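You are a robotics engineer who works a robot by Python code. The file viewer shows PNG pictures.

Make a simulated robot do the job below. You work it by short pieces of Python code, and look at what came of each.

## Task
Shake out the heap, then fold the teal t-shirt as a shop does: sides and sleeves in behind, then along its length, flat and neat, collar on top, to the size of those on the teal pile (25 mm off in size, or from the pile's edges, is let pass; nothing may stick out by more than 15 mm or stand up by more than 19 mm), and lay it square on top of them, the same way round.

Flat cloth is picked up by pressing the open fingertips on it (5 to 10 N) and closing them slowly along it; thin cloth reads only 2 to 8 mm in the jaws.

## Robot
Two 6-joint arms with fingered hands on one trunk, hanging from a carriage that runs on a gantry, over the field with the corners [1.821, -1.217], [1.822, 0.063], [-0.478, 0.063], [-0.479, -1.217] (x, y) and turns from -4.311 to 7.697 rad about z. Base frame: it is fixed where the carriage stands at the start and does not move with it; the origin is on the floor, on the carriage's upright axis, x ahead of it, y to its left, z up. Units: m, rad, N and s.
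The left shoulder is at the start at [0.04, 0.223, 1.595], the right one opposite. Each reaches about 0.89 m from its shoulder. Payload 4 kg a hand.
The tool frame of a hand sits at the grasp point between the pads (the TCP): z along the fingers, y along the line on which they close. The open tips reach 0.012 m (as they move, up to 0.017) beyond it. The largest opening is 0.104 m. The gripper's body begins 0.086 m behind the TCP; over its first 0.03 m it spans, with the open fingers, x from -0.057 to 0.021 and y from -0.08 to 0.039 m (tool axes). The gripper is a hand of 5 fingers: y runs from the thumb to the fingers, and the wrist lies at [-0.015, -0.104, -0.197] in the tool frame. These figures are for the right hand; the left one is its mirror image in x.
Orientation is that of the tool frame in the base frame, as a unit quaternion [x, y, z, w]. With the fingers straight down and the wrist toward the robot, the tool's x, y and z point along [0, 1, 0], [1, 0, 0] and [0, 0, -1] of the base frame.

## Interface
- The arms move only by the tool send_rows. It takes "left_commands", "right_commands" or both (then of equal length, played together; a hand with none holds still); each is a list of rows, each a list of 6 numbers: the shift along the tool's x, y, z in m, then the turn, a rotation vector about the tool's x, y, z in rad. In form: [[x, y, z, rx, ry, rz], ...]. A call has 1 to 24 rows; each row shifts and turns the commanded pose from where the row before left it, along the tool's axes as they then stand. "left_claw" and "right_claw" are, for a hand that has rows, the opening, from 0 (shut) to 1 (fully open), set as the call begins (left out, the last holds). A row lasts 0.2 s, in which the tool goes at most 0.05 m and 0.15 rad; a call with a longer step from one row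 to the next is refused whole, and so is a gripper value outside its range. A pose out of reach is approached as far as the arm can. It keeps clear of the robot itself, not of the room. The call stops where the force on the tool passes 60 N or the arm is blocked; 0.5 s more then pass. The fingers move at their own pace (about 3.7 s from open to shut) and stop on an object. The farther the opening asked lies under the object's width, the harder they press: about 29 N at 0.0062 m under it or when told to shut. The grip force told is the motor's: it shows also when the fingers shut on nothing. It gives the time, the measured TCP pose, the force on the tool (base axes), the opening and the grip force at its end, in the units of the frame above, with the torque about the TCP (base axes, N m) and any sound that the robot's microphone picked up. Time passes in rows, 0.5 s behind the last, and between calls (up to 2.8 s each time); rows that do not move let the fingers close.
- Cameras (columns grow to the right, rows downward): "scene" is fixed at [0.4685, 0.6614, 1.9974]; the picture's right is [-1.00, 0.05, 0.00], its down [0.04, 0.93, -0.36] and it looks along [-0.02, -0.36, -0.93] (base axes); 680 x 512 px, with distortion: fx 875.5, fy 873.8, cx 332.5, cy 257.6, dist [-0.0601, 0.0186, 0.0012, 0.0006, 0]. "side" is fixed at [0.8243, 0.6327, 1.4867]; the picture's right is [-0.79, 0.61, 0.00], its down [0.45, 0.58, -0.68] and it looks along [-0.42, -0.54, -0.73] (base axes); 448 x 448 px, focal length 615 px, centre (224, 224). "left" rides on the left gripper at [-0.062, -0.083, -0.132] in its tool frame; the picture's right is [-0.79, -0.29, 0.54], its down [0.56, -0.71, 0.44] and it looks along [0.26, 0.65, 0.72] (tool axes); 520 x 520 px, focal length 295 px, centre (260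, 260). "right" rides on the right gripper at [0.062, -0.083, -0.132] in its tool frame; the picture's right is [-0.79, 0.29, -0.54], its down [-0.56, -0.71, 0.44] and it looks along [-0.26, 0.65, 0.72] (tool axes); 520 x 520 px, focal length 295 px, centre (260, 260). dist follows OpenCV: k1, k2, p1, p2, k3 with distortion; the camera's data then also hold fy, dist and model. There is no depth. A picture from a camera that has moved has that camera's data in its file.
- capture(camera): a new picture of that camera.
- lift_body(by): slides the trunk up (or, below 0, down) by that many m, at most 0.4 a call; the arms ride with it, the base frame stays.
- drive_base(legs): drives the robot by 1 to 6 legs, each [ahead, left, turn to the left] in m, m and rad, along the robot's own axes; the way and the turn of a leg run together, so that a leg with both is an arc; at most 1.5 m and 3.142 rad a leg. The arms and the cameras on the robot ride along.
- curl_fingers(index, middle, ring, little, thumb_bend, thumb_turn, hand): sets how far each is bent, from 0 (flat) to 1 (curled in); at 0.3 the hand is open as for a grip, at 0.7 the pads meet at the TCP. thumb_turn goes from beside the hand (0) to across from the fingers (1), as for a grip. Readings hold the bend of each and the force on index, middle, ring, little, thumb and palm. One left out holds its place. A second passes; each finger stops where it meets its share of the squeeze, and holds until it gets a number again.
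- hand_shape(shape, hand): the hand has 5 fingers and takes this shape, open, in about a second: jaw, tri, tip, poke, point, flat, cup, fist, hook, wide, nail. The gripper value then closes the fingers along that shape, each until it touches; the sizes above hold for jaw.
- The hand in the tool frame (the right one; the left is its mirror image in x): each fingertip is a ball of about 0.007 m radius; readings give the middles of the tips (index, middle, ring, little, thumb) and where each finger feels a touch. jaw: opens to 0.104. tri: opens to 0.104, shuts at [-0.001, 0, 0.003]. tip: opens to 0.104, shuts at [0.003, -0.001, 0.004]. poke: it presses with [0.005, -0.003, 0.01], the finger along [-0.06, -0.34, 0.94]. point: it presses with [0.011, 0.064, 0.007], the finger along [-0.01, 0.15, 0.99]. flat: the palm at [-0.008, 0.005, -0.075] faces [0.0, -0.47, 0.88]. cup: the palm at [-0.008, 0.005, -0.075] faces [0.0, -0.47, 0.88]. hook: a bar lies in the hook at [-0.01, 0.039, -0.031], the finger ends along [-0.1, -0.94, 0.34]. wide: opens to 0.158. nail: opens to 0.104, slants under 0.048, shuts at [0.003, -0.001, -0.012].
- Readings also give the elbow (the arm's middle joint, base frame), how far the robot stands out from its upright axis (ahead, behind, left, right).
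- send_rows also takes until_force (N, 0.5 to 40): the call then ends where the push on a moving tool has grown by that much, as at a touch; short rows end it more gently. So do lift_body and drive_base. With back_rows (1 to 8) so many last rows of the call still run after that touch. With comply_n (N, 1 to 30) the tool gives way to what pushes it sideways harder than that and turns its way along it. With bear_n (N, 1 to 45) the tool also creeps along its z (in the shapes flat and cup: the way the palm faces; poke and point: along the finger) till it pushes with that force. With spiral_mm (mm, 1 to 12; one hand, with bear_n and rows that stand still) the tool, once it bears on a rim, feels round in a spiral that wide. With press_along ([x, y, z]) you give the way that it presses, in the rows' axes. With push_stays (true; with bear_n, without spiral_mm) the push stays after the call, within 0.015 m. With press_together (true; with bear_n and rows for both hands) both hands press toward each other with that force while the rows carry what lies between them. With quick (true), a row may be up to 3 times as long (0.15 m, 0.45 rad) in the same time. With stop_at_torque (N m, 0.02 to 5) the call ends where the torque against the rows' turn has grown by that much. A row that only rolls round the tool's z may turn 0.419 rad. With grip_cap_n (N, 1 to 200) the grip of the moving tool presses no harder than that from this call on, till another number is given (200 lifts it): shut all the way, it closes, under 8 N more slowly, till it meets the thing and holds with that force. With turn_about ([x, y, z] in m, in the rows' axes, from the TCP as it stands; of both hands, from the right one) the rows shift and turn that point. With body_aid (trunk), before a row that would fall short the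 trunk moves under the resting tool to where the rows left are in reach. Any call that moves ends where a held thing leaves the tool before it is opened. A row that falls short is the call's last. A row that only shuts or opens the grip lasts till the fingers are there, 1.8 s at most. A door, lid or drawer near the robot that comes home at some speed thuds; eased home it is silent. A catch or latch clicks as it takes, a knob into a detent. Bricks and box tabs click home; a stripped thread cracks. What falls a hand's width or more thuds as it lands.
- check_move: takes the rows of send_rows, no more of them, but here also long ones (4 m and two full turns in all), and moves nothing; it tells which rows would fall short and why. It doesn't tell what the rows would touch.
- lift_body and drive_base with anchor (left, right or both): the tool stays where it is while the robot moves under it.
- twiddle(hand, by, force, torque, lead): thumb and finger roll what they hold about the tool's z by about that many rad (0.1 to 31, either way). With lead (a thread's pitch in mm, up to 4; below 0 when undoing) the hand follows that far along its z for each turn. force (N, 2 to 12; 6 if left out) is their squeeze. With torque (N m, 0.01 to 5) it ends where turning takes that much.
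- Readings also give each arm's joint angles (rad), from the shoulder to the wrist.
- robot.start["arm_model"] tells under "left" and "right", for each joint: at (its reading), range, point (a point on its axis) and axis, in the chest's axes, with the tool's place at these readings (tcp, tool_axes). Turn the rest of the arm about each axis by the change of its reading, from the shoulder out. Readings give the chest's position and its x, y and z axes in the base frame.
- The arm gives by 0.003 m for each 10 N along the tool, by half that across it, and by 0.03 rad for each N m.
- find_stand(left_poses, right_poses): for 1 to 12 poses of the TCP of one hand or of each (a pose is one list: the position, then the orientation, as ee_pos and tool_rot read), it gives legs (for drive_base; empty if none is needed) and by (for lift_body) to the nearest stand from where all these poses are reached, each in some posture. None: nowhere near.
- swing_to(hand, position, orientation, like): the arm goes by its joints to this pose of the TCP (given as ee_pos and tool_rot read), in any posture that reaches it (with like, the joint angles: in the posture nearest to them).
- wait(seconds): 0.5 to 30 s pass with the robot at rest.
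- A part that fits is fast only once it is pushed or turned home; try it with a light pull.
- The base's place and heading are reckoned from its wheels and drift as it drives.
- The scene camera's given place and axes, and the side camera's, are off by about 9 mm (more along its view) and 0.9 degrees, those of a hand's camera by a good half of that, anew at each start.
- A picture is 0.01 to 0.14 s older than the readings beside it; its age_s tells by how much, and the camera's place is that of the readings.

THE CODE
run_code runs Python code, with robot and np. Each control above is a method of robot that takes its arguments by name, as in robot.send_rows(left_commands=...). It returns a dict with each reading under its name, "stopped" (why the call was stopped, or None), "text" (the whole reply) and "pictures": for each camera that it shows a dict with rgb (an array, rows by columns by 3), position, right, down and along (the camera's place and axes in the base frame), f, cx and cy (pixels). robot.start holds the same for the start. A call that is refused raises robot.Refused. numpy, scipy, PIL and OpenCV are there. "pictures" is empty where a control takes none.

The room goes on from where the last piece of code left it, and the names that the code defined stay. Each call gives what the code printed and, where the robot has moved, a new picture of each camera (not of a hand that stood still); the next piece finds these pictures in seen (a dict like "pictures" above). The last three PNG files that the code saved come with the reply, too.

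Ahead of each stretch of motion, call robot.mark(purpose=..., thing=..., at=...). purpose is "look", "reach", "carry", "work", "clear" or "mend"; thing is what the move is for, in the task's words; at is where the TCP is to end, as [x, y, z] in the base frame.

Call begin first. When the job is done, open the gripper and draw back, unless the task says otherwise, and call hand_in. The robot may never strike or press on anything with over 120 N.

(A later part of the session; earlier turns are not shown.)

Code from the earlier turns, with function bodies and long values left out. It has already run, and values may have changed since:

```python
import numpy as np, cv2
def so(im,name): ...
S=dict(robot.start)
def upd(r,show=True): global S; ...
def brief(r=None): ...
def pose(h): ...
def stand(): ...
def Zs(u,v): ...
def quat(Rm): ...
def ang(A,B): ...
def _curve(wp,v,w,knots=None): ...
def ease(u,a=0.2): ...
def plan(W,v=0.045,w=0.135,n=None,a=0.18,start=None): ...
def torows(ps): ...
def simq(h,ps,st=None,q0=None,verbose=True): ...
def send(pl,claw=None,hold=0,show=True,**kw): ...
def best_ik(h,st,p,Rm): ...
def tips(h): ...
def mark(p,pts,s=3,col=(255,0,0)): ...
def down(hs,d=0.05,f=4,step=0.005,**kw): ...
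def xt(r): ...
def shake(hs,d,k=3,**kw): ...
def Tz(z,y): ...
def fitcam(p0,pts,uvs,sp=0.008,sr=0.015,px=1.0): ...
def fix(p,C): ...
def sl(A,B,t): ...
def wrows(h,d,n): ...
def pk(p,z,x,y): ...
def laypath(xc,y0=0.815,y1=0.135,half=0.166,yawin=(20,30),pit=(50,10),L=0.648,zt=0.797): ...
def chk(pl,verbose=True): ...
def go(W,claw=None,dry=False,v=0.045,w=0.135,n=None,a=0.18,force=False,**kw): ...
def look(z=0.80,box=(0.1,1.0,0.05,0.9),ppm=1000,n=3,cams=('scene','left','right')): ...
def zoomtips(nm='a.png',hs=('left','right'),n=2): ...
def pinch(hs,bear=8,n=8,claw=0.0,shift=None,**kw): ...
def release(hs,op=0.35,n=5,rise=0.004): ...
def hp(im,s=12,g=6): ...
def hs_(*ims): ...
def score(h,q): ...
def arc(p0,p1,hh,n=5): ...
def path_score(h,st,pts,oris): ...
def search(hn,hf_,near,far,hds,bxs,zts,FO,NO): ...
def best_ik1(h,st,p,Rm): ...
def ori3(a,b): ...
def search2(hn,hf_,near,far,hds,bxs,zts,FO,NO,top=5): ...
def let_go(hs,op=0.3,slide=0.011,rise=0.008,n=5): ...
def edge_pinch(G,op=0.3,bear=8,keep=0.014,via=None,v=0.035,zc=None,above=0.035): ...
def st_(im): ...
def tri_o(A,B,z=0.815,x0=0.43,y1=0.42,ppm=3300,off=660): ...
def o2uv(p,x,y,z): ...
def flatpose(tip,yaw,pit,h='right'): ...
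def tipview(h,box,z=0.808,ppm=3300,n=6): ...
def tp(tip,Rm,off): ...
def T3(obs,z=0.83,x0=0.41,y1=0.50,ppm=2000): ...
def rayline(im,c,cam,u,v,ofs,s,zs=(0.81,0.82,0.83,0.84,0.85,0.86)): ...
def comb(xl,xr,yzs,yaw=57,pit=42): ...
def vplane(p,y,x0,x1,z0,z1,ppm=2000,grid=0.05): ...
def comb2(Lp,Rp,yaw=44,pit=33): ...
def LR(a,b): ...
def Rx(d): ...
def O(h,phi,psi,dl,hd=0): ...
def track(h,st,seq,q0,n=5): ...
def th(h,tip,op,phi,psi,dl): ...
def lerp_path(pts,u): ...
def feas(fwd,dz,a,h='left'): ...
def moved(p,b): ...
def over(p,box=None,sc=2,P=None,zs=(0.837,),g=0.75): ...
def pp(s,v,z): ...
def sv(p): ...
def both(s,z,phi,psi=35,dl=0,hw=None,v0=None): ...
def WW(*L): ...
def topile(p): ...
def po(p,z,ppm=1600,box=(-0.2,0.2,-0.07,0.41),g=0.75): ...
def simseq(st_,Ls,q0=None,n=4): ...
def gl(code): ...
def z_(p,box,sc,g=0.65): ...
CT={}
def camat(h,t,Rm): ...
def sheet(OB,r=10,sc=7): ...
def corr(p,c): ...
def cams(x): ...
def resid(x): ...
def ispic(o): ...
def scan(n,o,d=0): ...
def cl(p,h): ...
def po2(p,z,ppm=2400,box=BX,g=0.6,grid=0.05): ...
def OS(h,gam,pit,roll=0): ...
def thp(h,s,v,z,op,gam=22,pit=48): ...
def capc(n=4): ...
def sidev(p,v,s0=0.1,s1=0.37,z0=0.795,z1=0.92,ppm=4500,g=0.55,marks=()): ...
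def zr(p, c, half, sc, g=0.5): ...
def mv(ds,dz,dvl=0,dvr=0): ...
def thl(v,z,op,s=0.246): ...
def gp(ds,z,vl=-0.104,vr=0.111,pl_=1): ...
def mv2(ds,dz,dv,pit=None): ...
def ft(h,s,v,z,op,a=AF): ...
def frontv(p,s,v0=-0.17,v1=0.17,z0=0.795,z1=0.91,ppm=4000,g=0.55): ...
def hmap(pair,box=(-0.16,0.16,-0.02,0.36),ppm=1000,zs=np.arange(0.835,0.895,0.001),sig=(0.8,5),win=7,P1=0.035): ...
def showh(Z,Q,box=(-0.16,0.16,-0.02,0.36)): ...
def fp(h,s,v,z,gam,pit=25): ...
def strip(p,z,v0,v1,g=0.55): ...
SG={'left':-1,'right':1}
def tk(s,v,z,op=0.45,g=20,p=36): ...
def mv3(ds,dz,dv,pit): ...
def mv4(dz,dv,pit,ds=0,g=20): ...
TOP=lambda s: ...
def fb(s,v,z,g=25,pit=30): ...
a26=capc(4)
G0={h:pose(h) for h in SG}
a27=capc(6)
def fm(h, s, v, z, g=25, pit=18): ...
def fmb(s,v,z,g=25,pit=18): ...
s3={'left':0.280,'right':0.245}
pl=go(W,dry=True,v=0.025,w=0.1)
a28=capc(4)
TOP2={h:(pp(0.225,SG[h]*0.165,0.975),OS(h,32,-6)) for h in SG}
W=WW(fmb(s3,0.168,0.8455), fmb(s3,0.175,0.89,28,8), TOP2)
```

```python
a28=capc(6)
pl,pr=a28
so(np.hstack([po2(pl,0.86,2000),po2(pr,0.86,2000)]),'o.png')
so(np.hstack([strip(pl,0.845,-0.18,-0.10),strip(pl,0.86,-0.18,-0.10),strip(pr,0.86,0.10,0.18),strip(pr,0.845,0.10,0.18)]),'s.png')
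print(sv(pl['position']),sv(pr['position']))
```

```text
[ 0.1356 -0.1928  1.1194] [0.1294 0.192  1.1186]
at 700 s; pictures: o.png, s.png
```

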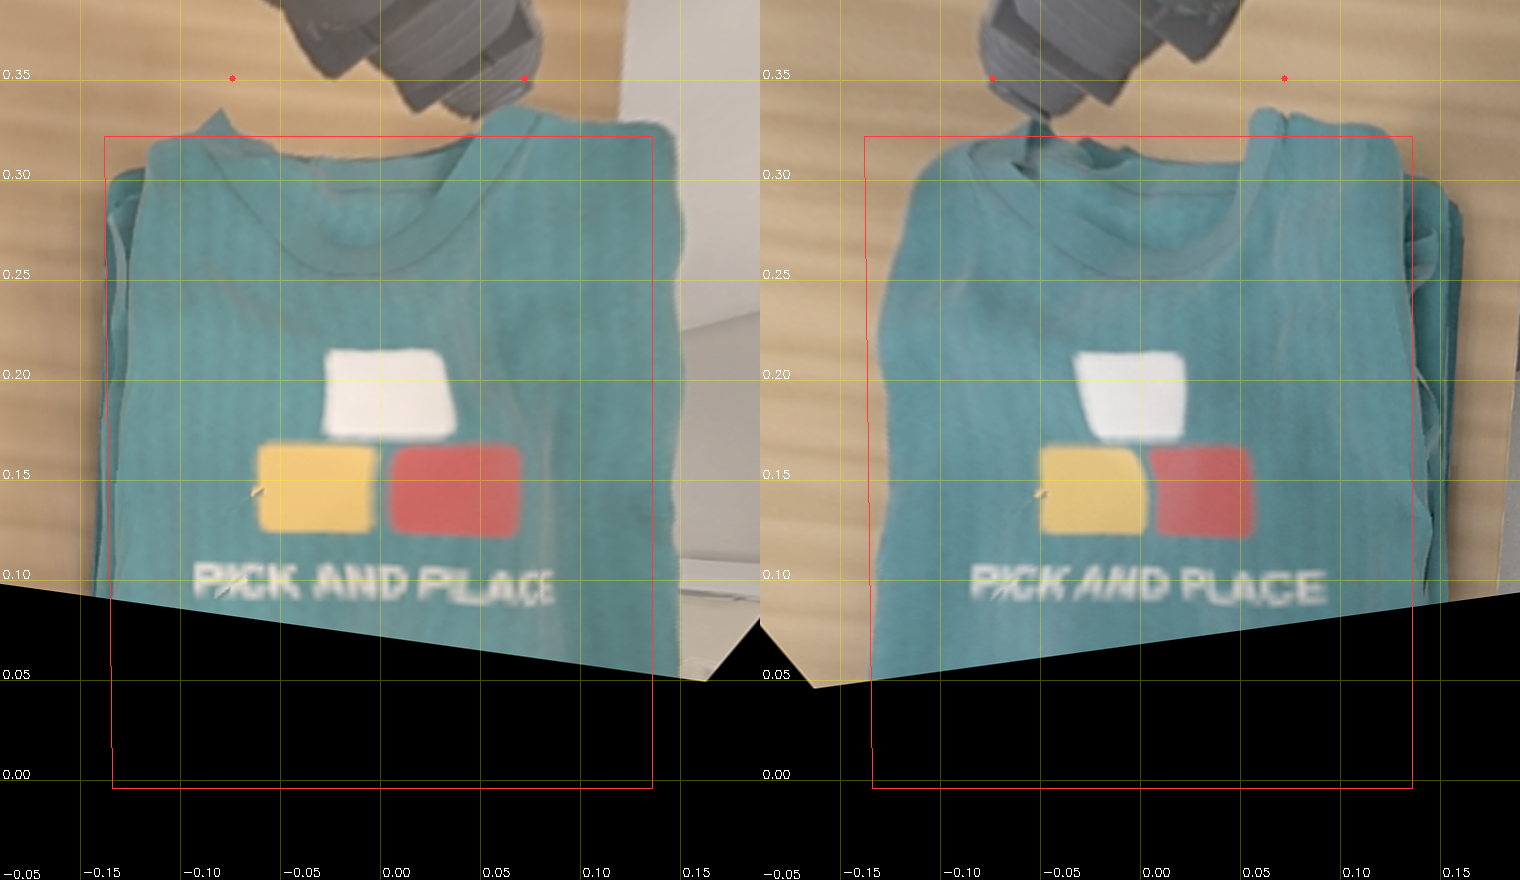

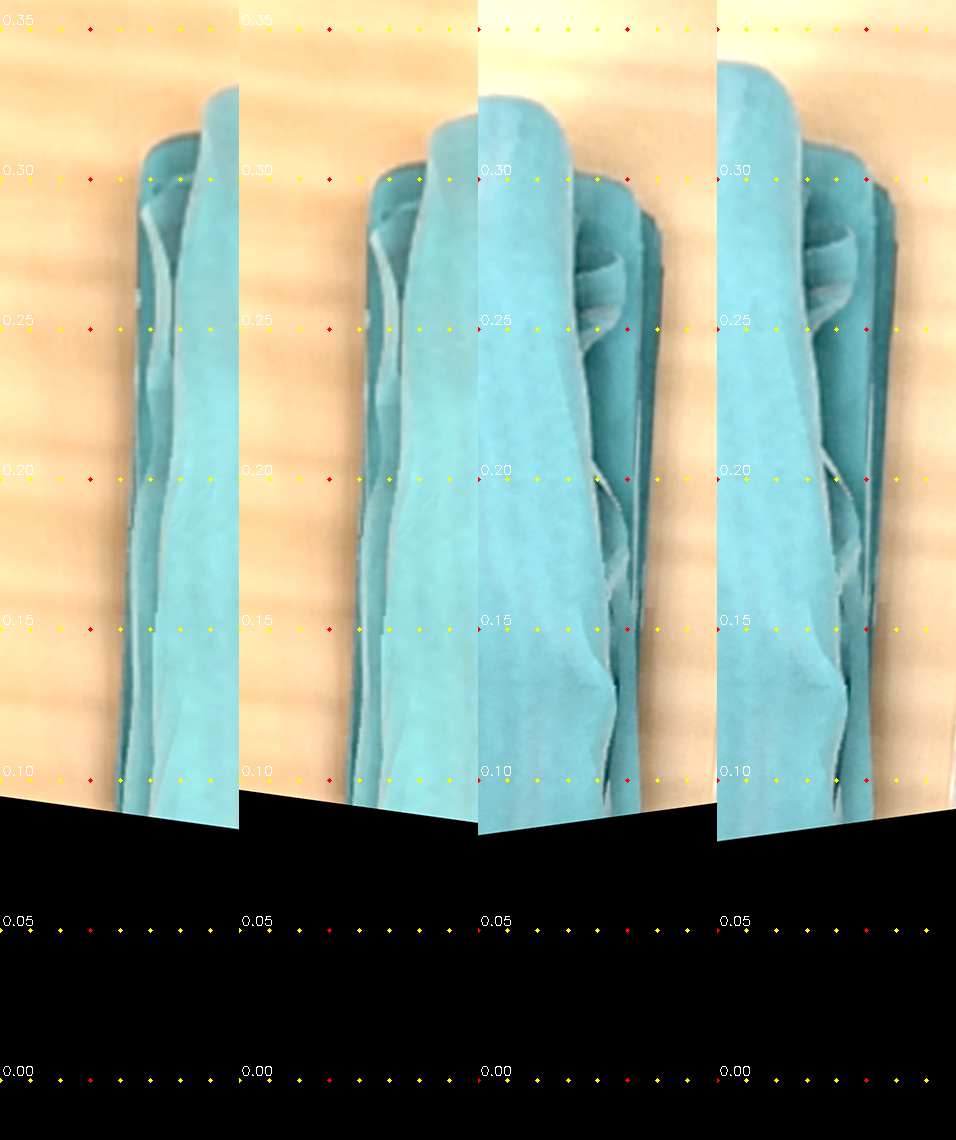

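```python
print(sv(a27[0]['position']),sv(a27[1]['position']))
so(np.hstack([strip(a27[0],0.83,-0.18,-0.10),strip(pl,0.83,-0.18,-0.10),strip(a27[1],0.83,0.10,0.22),strip(pr,0.83,0.10,0.22)]),'s.png')
Z,Q=hmap(a28)
so(showh(Z,Q),'h.png')
so(np.hstack([z_(pl,(200,200,520,360),3),z_(pr,(0,220,320,380),3)]),'z.png')
```

```text
[ 0.1326 -0.1947  1.1173] [0.1317 0.1928 1.1167]
at 700 s; pictures: s.png, h.png, z.png
```

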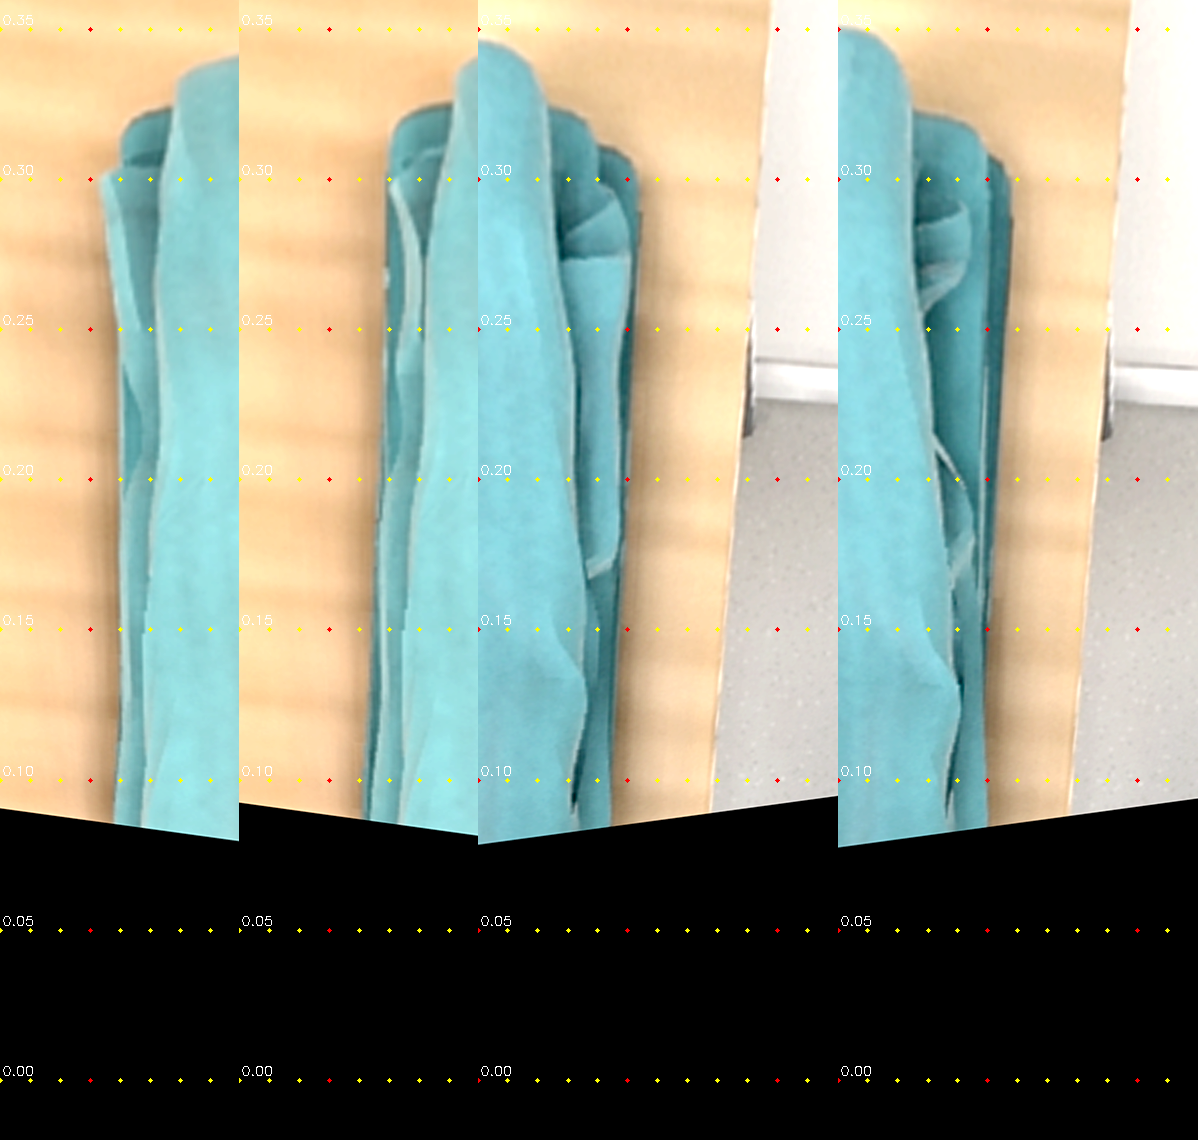

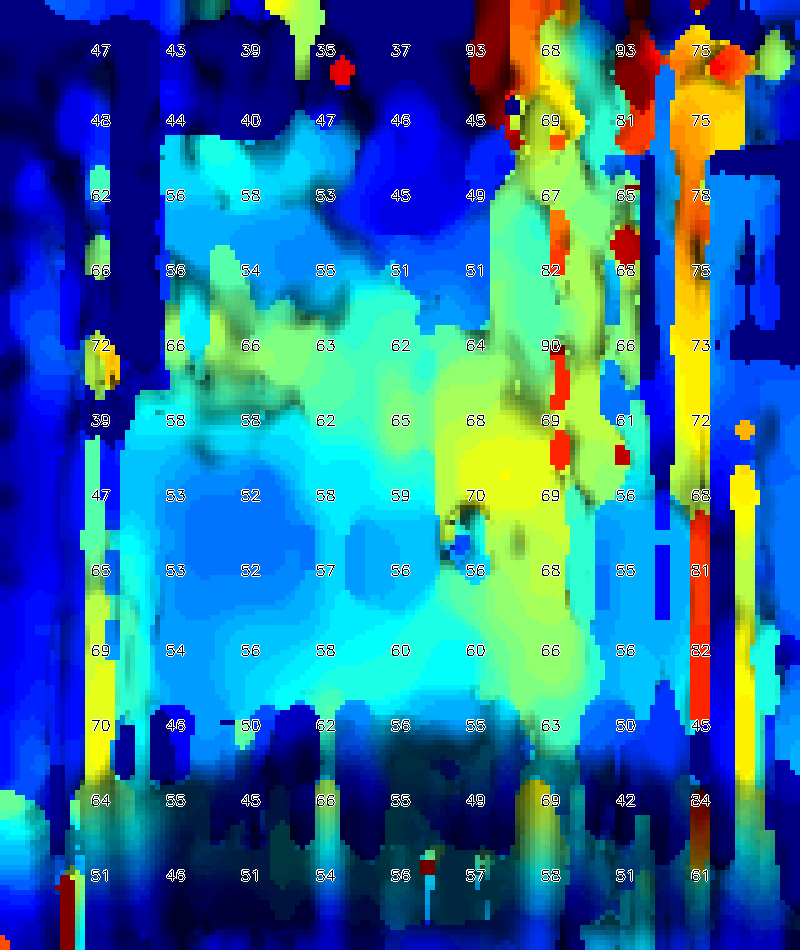

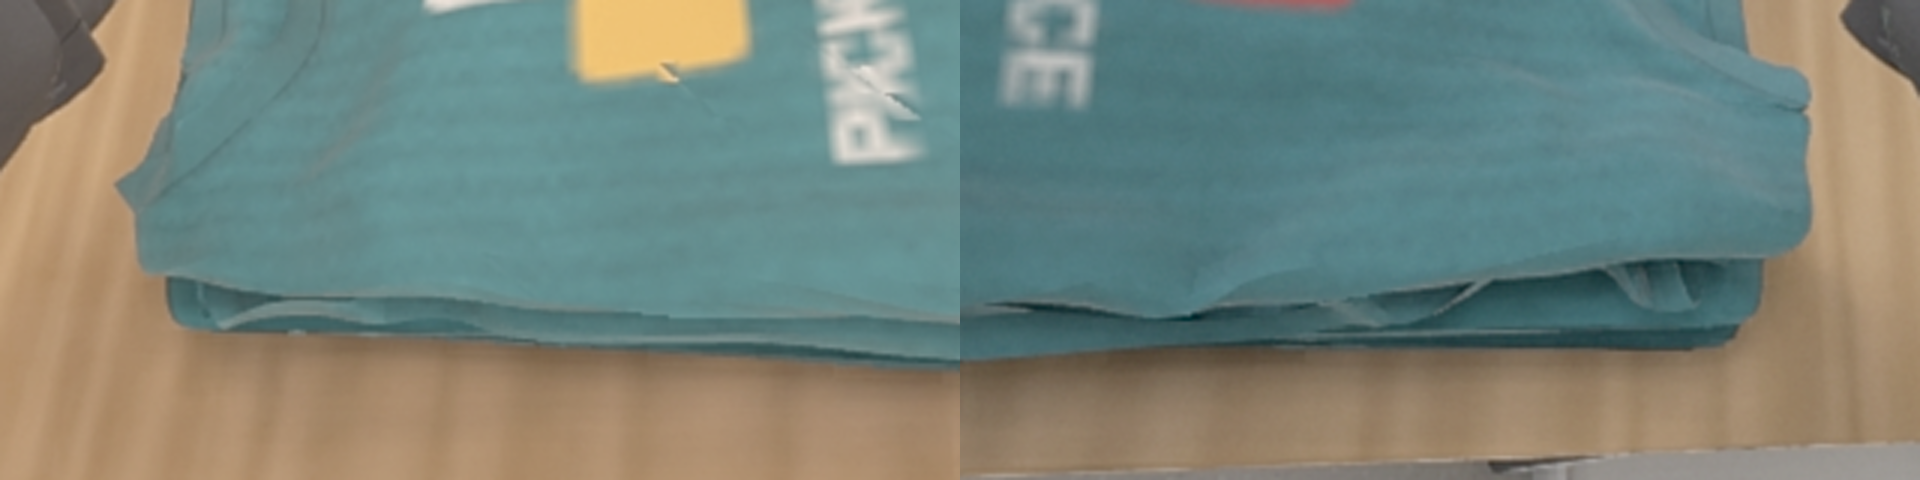

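```python
for h in SG:
    p,Rm=pose(h); print(h, np.round((np.array(tips(h))-p)@Rm,3))
```

```text
left [[-0.015  0.092 -0.019]
 [ 0.01   0.106 -0.019]
 [ 0.035  0.096 -0.024]
 [ 0.059  0.076 -0.037]
 [-0.04   0.055 -0.047]]
right [[ 0.015  0.095 -0.026]
 [-0.01   0.106 -0.02 ]
 [-0.035  0.097 -0.023]
 [-0.059  0.074 -0.036]
 [ 0.04   0.057 -0.047]]
at 700 s; pictures: none, as the robot has not moved
```

```python
def showp(P):
    for h,(p,Rm) in P.items():
        t=p+np.array(S[h+'_fingertips'])@Rm.T
        palm=p+Rm@np.array([-0.008 if h=='right' else 0.008,0.005,-0.075]);wr=p+Rm@np.array([-0.015 if h=='right' else 0.015,-0.104,-0.197])
        print(h,[np.round(sv(x),3).tolist() for x in t],'palm',sv(palm).round(3),'wrist',sv(wr).round(3),'n',(Rm@np.array([0,-0.47,0.88])).round(2))
for pit in(22,26,30):
    print(pit);showp(fb(0.30,0.06,0.86,25,pit))
```

```text
22
left [[0.263, -0.057, 0.854], [0.291, -0.056, 0.86], [0.309, -0.076, 0.861], [0.321, -0.108, 0.865], [0.221, -0.087, 0.867]] palm [ 0.241 -0.159  0.874] wrist [ 0.185 -0.295  0.946] n [-0.09 -0.05 -0.99]
right [[0.263, 0.056, 0.862], [0.291, 0.056, 0.861], [0.309, 0.075, 0.861], [0.32, 0.109, 0.863], [0.222, 0.085, 0.868]] palm [0.241 0.159 0.874] wrist [0.185 0.295 0.946] n [ 0.1  -0.04 -0.99]
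26
left [[0.263, -0.057, 0.853], [0.291, -0.056, 0.86], [0.309, -0.076, 0.861], [0.321, -0.108, 0.863], [0.221, -0.087, 0.863]] palm [ 0.24  -0.159  0.866] wrist [ 0.183 -0.3    0.928] n [-0.03 -0.02 -1.  ]
right [[0.263, 0.056, 0.861], [0.291, 0.056, 0.861], [0.309, 0.075, 0.86], [0.32, 0.109, 0.861], [0.222, 0.085, 0.864]] palm [0.24  0.159 0.866] wrist [0.183 0.3   0.928] n [ 0.03 -0.01 -1.  ]
30
left [[0.264, -0.057, 0.852], [0.291, -0.056, 0.86], [0.309, -0.076, 0.86], [0.321, -0.108, 0.861], [0.221, -0.087, 0.859]] palm [ 0.24  -0.16   0.858] wrist [ 0.181 -0.303  0.909] n [ 0.03  0.02 -1.  ]
right [[0.262, 0.056, 0.86], [0.291, 0.057, 0.861], [0.309, 0.075, 0.859], [0.32, 0.109, 0.858], [0.222, 0.086, 0.86]] palm [0.24  0.16  0.858] wrist [0.181 0.303 0.909] n [-0.03  0.01 -1.  ]
at 700 s; pictures: none, as the robot has not moved
```

```python
Pa=fp('right',0.305,0.070,0.893,25,26)
robot.mark(purpose='work',thing='teal t-shirt (pat the right shoulder flat)',at=[float(x) for x in fp('right',0.305,0.070,0.857,25,26)[0]])
r=go({'right':[Pa]})
r=down(['right'],0.042,f=10,step=0.004)
print(np.round([sv(x) for x in tips('right')],3))
print([ (k,S[k]) for k in S if k.startswith('right') and ('touch' in k or 'force' in k)])
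```

```text
right rows 5 err 0.0002 margin 0.21 maxdq 0.21 q_end [ 0.69  0.11  0.    0.86  1.16 -1.24 -1.41]
  >> ["right joints allow a turn about the tool's z of: [3.142, -0.175]"]
t 701.5 stopped None base [1.2186, -0.0576, 1.655] chest z 1.2952
  left [1.0056, 0.55, 0.9745] F [-0.8, 0.1, 0.0] w 0.0 ff 0.0 q [0.768, -0.091, 0.0, 1.353, 0.377, -1.787, -0.82]
  right [1.308, 0.6, 0.8292] F [1.0, -0.3, -2.5] w 0.096 ff 0.1 q [0.698, 0.106, 0.0, 0.85, 1.157, -1.239, -1.414]
t 704.3 stopped None base [1.2187, -0.0575, 1.655] chest z 1.2951
  left [1.0055, 0.5504, 0.9747] F [-0.7, 0.3, -0.2] w 0.0 ff 0.1 q [0.768, -0.091, 0.0, 1.353, 0.377, -1.787, -0.82]
  right [1.3072, 0.6001, 0.7917] F [0.6, -0.7, -1.0] w 0.096 ff 0.0 q [0.902, 0.108, 0.0, 0.333, 1.269, -1.138, -1.742]
  >> ['right hand out of reach, approached as far as the arm can: row 11 (row 11: the arm is stretched; short by 0.004 m and 0.0 rad)']
[[0.268 0.066 0.857]
 [0.296 0.067 0.857]
 [0.315 0.085 0.856]
 [0.325 0.119 0.856]
 [0.225 0.097 0.858]]
[('right_contact_force', [0.6, -0.7, -1.0]), ('right_finger_force', 0.0), ('right_finger forces', [0.0, 0.0, 0.0, 0.1, 0.1, 0.0]), ('right_mean force', [0.53, -0.42, -2.79]), ('right_touch', [None, [-0.0104, 0.104, -0.0137], None, None, None])]
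at 705 s; pictures: scene, right, side
```

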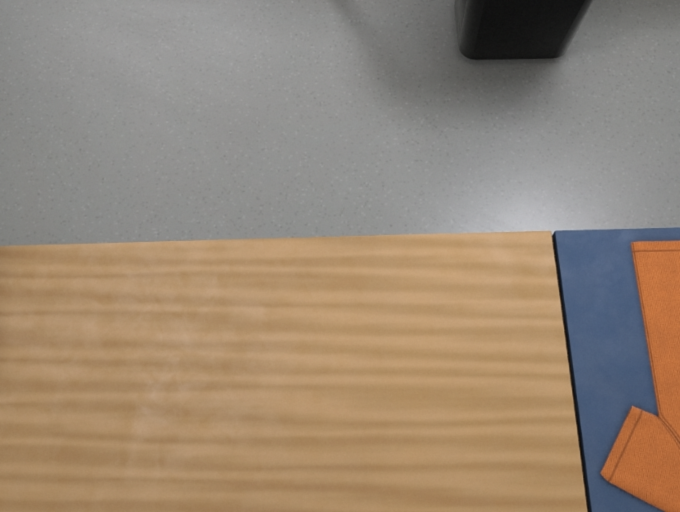

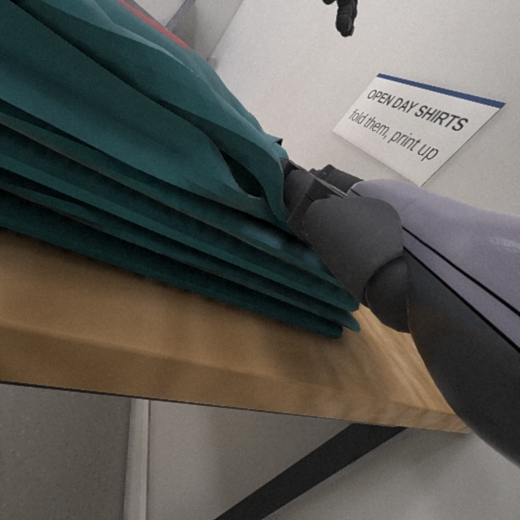

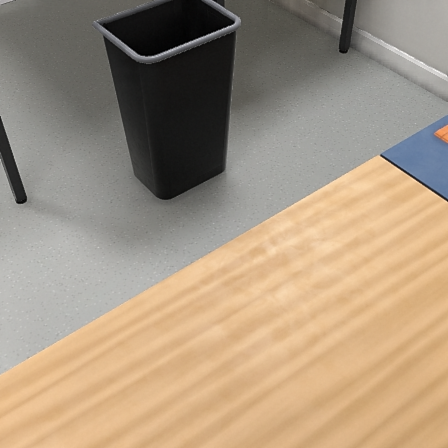

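```python
r=upd(robot.lift_body(by=-0.014,until_force=8));xt(r);brief()
print(np.round([sv(x) for x in tips('right')],3))
print([ (k,S[k]) for k in S if k.startswith('right') and ('touch' in k or 'force' in k)])
b1=capc(4)
so(sidev(b1[1],0.148,0.0,0.36,ppm=4000),'s.png')
so(np.hstack([po2(b1[0],0.86,2000)]),'o.png')
```

```text
t 706.0 stopped the force on the tool changed by as much as was asked; the commanded pose is now the measured one base [1.2186, -0.0575, 1.655] chest z 1.2879
  left [1.0056, 0.55, 0.9664] F [-0.5, 0.3, 0.1] w 0.0 ff 0.1 q [0.766, -0.091, 0.0, 1.354, 0.375, -1.785, -0.82]
  right [1.3072, 0.6008, 0.7881] F [0.5, -1.3, 2.4] w 0.0 ff 0.1 q [0.904, 0.113, 0.0, 0.333, 1.286, -1.147, -1.749]
  >> ['stopped: the force on the tool changed by as much as was asked; the commanded pose is now the measured one']
t 706.0 stopped the force on the tool changed by as much as was asked; the commanded pose is now the measured one base [1.2186, -0.0575, 1.655] chest z 1.2879
  left [1.0056, 0.55, 0.9664] F [-0.5, 0.3, 0.1] w 0.0 ff 0.1 q [0.766, -0.091, 0.0, 1.354, 0.375, -1.785, -0.82]
  right [1.3072, 0.6008, 0.7881] F [0.5, -1.3, 2.4] w 0.0 ff 0.1 q [0.904, 0.113, 0.0, 0.333, 1.286, -1.147, -1.749]
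[[0.27  0.066 0.854]
 [0.296 0.068 0.854]
 [0.315 0.086 0.853]
 [0.325 0.12  0.853]
 [0.226 0.098 0.855]]
[('right_contact_force', [0.5, -1.3, 2.4]), ('right_finger_force', 0.1), ('right_finger forces', [0.1, 0.1, 0.0, 0.0, 0.0, 0.0]), ('right_mean force', [0.53, -0.42, -2.79]), ('right_touch', [None, [-0.0104, 0.104, -0.0137], None, None, None])]
at 706 s; pictures: scene, right, left, side, s.png, o.png
```

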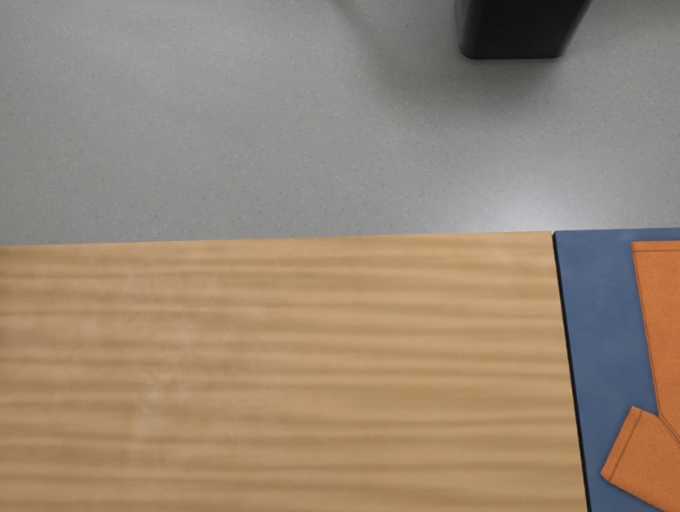

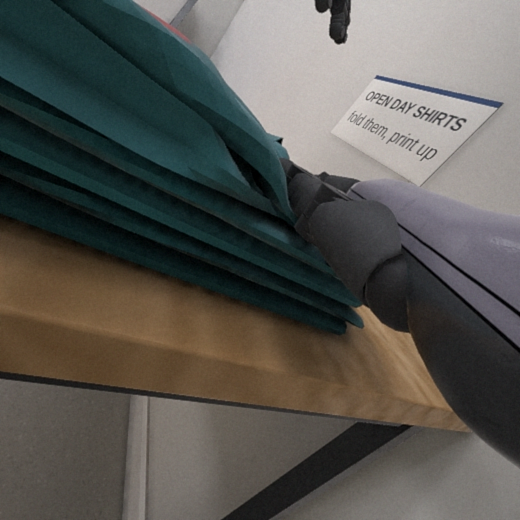

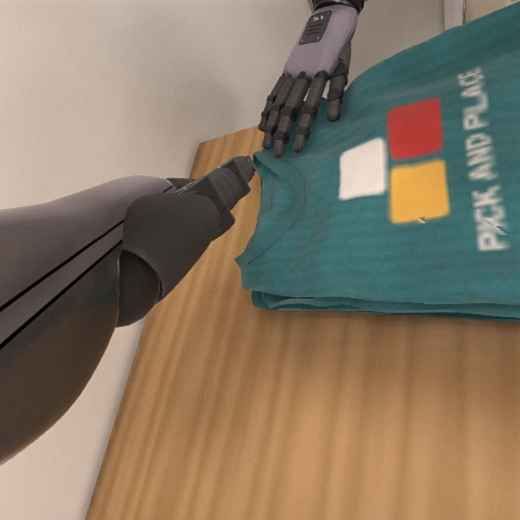

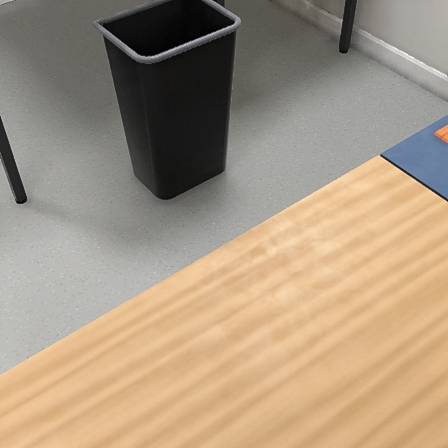

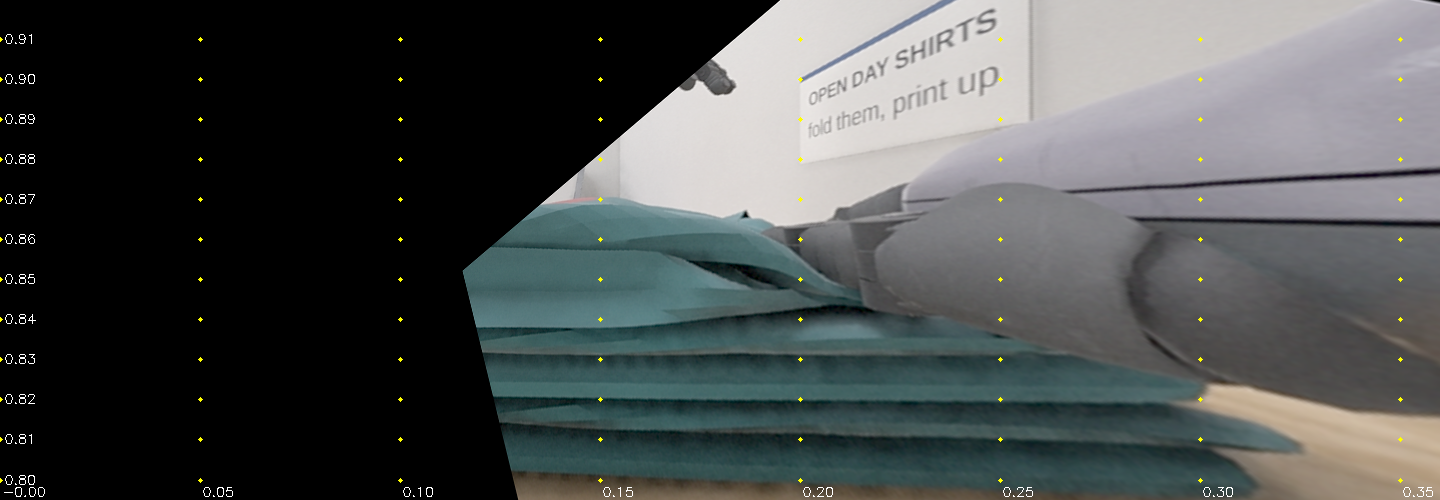

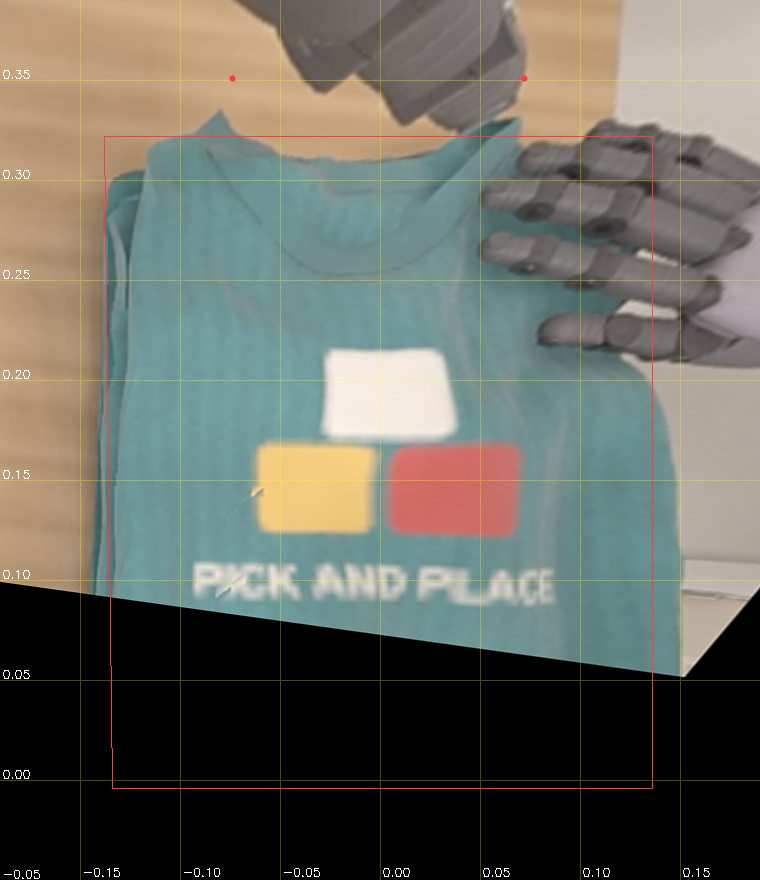

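```python
robot.mark(purpose='work',thing='teal t-shirt (pat the hump right of the print)',at=[float(x) for x in fp('right',0.185,0.015,0.856,25,21)[0]])
W={'right':[fp('right',0.30,0.070,0.885,25,24),fp('right',0.185,0.015,0.895,25,21)]}
r=go(W)
b2=capc(4)
so(sidev(b2[1],0.145,0.0,0.36,ppm=4000),'s.png')
so(np.hstack([po2(b2[0],0.86,2000)]),'o.png')
print(sv(b2[1]['position']))
```

```text
right rows 6 err 1.5743 margin 0.00 maxdq 2.31 q_end [ 0.39  0.16  0.    1.13 -2.01  1.23 -3.  ]
Traceback (most recent call last):
  File "code261", line 3, in <module>
    r=go(W)
  File "code49", line 14, in go
    if bad and not force: raise RuntimeError('out of reach')
                          ^^^^^^^^^^^^^^^^^^^^^^^^^^^^^^^^^^
RuntimeError: out of reach
at 706 s; pictures: scene, side
```

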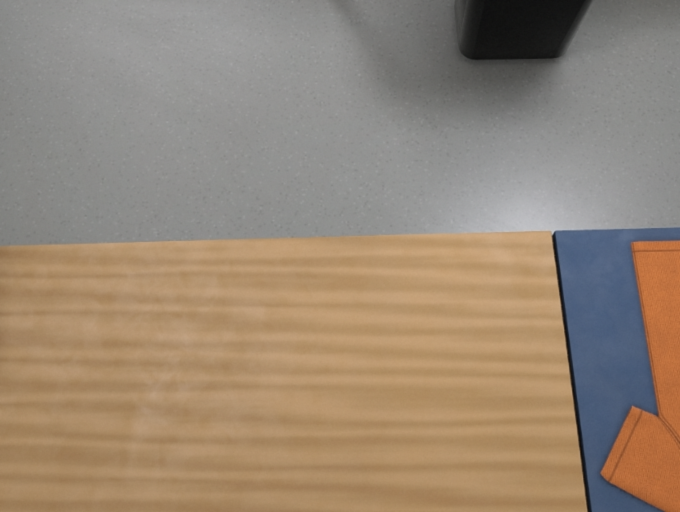

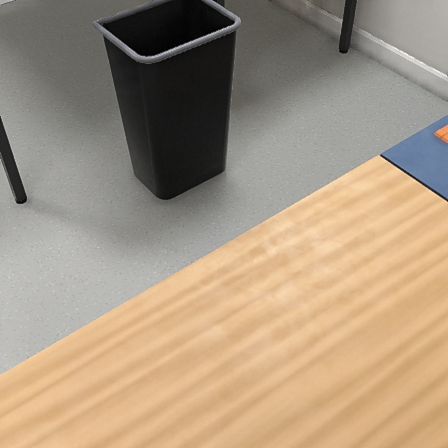

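```python
pl_=plan(W,0.045,0.135,None,0.18)
ok=chk(pl_);print(ok)
q0=np.array(S['right_joint angles']);q0[3]=0.6
print(simq('right',pl_['right'][1:],q0=q0))
if ok:
    r=send(pl_,None)
    b2=capc(4)
    so(sidev(b2[1],0.145,0.0,0.36,ppm=4000),'s.png')
    so(np.hstack([po2(b2[0],0.86,2000)]),'o.png')
    print(sv(b2[1]['position']))
```

```text
True
right rows 5 err 0.0002 margin 0.37 maxdq 0.23 q_end [ 0.24 -0.03  0.    1.66  0.86 -1.4  -1.06]
(np.float64(0.00015488390690052283), np.float64(0.3723241641213975), np.float64(0.22923151676106845), array([ 0.2394, -0.0291,  0.    ,  1.6608,  0.8644, -1.4028, -1.0555]))
  >> ["right joints allow a turn about the tool's z of: [0.524, -1.222]"]
t 708.0 stopped None base [1.2187, -0.0575, 1.655] chest z 1.2871
  left [1.0055, 0.5505, 0.9668] F [-0.8, 0.3, 0.0] w 0.0 ff 0.0 q [0.768, -0.091, 0.0, 1.353, 0.377, -1.787, -0.82]
  right [1.2671, 0.4736, 0.8372] F [1.0, -0.7, -2.2] w 0.096 ff 0.1 q [0.239, -0.035, 0.0, 1.66, 0.852, -1.405, -1.056]
[0.0145 0.1805 0.9327]
at 708 s; pictures: scene, right, side, s.png, o.png
```

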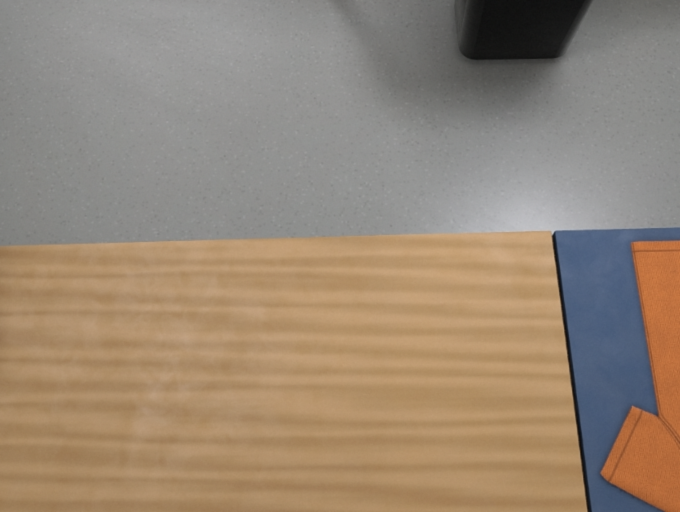

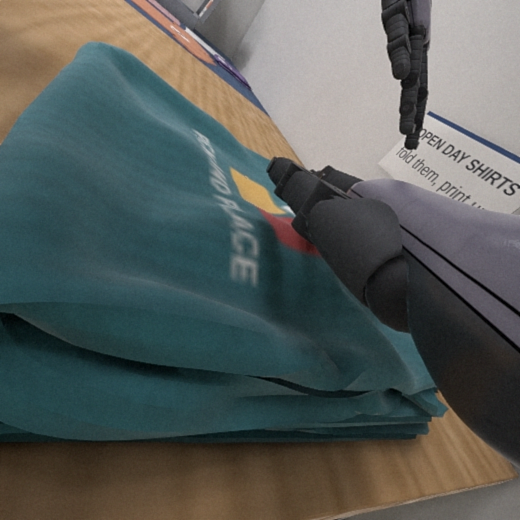

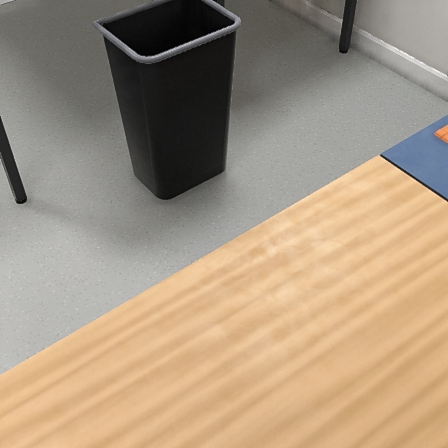

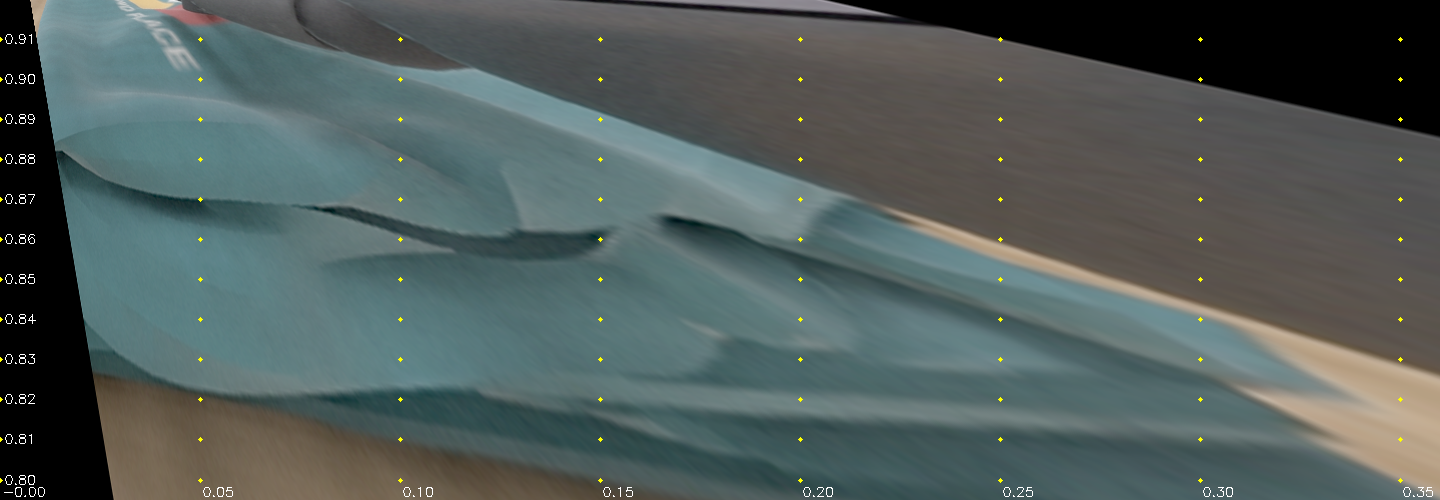

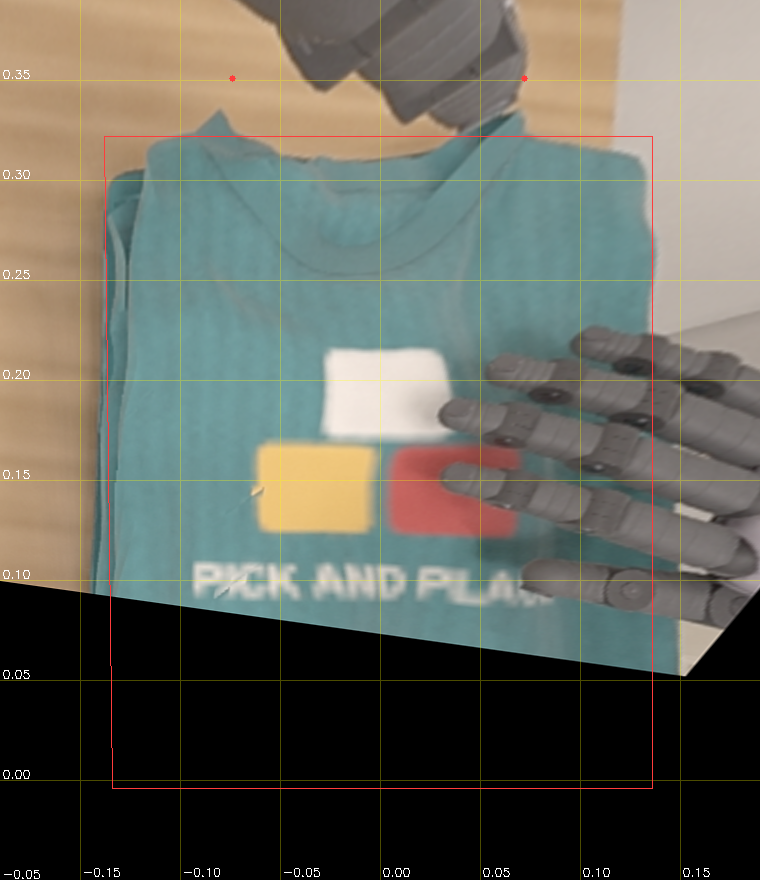

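```python
r=down(['right'],0.046,f=9,step=0.004)
print(np.round([sv(x) for x in tips('right')],3), S['right_contact_force'], S['right_finger forces'])
b3=capc(3)
Pf=fb(0.075,0.055,0.905,20,23)
showp(Pf)
simseq(stand(),[Pf,fb(0.075,0.055,0.85,20,23)])
so(np.hstack([po2(b3[0],0.86,2000)]),'o.png')
```

```text
t 710.9 stopped None base [1.2187, -0.0575, 1.655] chest z 1.2871
  left [1.0058, 0.5505, 0.9666] F [-0.7, 0.4, -0.1] w 0.0 ff 0.1 q [0.768, -0.091, 0.0, 1.353, 0.377, -1.787, -0.82]
  right [1.2661, 0.4749, 0.7949] F [2.3, -2.4, 6.1] w 0.0 ff 0.1 q [0.236, -0.023, 0.0, 1.525, 0.906, -1.306, -1.175]
[[0.15  0.01  0.854]
 [0.177 0.009 0.855]
 [0.196 0.029 0.856]
 [0.206 0.063 0.857]
 [0.107 0.04  0.86 ]] [2.3, -2.4, 6.1] [0.0, 0.1, 0.0, 0.0, 0.1, 0.1]
left [[0.037, -0.055, 0.902], [0.066, -0.051, 0.905], [0.086, -0.07, 0.906], [0.1, -0.101, 0.91], [-0.001, -0.088, 0.911]] palm [ 0.024 -0.159  0.917] wrist [-0.02  -0.3    0.987] n [-0.08 -0.04 -0.99]
right [[0.039, 0.053, 0.907], [0.066, 0.05, 0.908], [0.086, 0.069, 0.908], [0.1, 0.101, 0.909], [-0.001, 0.087, 0.912]] palm [0.024 0.159 0.917] wrist [-0.02   0.3    0.987] n [ 0.09 -0.02 -0.99]
left [np.float64(0.31), np.float64(0.28)] [-0.03  0.13  0.    1.82  1.1  -1.36 -1.19]
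right [np.float64(0.33), np.float64(0.3)] [-0.04  0.15  0.    1.82  1.12 -1.35 -1.18]
at 712 s; pictures: scene, right, side, o.png
```

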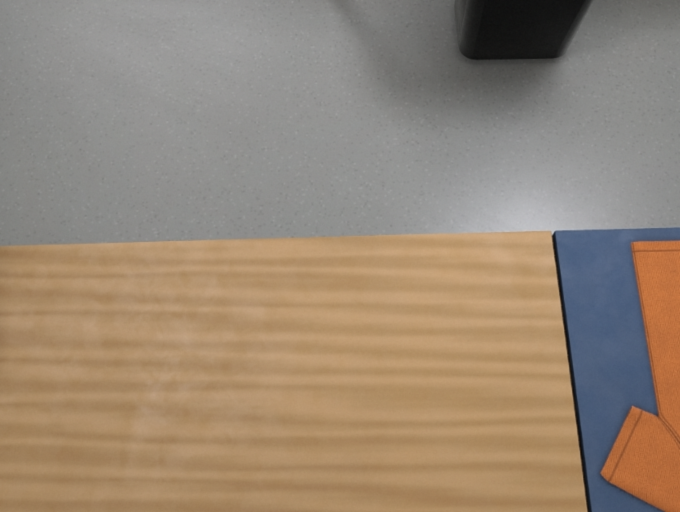

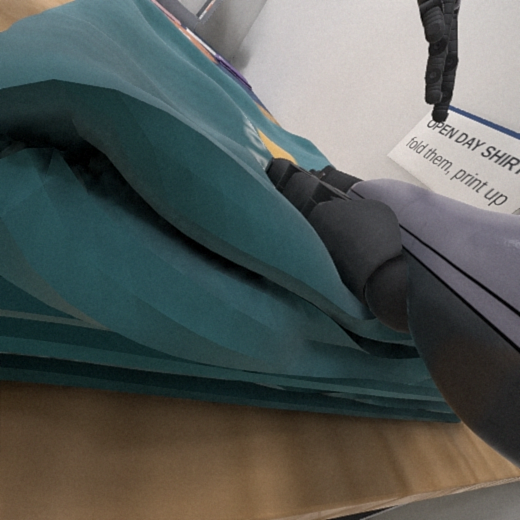

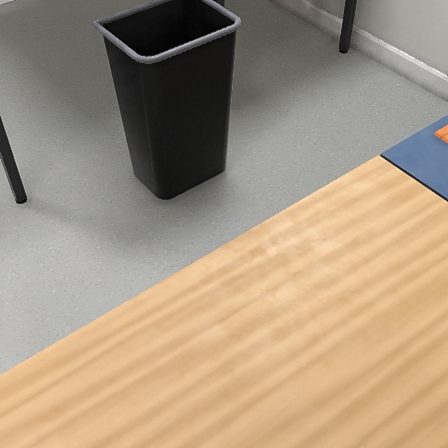

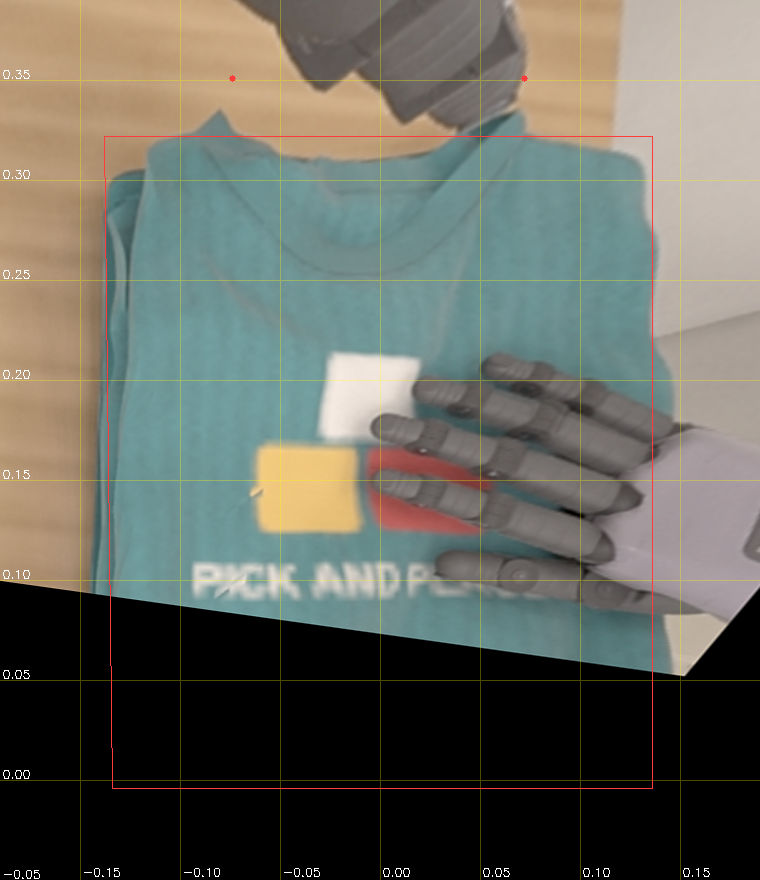

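```python
g_=15;pt_=24
Pf=fb(0.068,{'left':0.042,'right':0.052},0.907,g_,pt_)
showp(Pf)
simseq(stand(),[Pf,fb(0.068,0.045,0.85,g_,pt_)])
robot.mark(purpose='work',thing='teal t-shirt (pat the fold flat)',at=[float(x) for x in fp('right',0.068,0.052,0.858,g_,pt_)[0]])
pL=pose('left')
W={'right':[fp('right',0.18,0.02,0.905,24,22),Pf['right']],'left':[fp('left',0.20,-0.075,0.97,24,6),Pf['left']]}
r=go(W)
b4=capc(4)
so(np.vstack([sidev(b4[0],-0.135,-0.05,0.30,ppm=4000),sidev(b4[1],0.145,-0.05,0.30,ppm=4000)]),'s.png')
print(sv(b4[0]['position']),sv(b4[1]['position']))
```

```text
left [[0.03, -0.045, 0.904], [0.059, -0.039, 0.907], [0.08, -0.056, 0.908], [0.097, -0.086, 0.911], [-0.005, -0.082, 0.912]] palm [ 0.027 -0.15   0.917] wrist [-0.005 -0.296  0.984] n [-0.07 -0.02 -1.  ]
right [[0.032, 0.054, 0.909], [0.059, 0.048, 0.91], [0.08, 0.065, 0.91], [0.097, 0.096, 0.91], [-0.005, 0.091, 0.913]] palm [0.027 0.16  0.917] wrist [-0.005  0.306  0.984] n [ 0.07 -0.01 -1.  ]
left [np.float64(0.29), np.float64(0.28)] [ 0.01  0.13  0.    1.77  1.14 -1.43 -1.25]
right [np.float64(0.35), np.float64(0.3)] [ 0.01  0.15  0.    1.77  1.16 -1.42 -1.25]
right rows 7 err 0.0000 margin 0.38 maxdq 0.10 q_end [ 0.01  0.2   0.    1.94  1.19 -1.47 -1.09]
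left rows 7 err 0.0001 margin 0.18 maxdq 0.21 q_end [ 0.01  0.14  0.    1.94  1.14 -1.5  -1.09]
  >> ["left joints allow a turn about the tool's z of: [0.698, -0.873]", "right joints allow a turn about the tool's z of: [1.047, -0.698]"]
t 713.7 stopped None base [1.2186, -0.0575, 1.655] chest z 1.2871
  left [1.063, 0.3543, 0.8467] F [-0.4, 0.2, 0.3] w 0.0 ff 0.0 q [0.014, 0.147, 0.0, 1.937, 1.145, -1.496, -1.091]
  right [1.3178, 0.3752, 0.845] F [0.6, -0.3, -2.0] w 0.096 ff 0.0 q [0.012, 0.185, 0.0, 1.937, 1.159, -1.491, -1.079]
[-0.069  -0.2377  0.9353] [-0.0709  0.2449  0.9357]
at 714 s; pictures: scene, right, left, side, s.png
```

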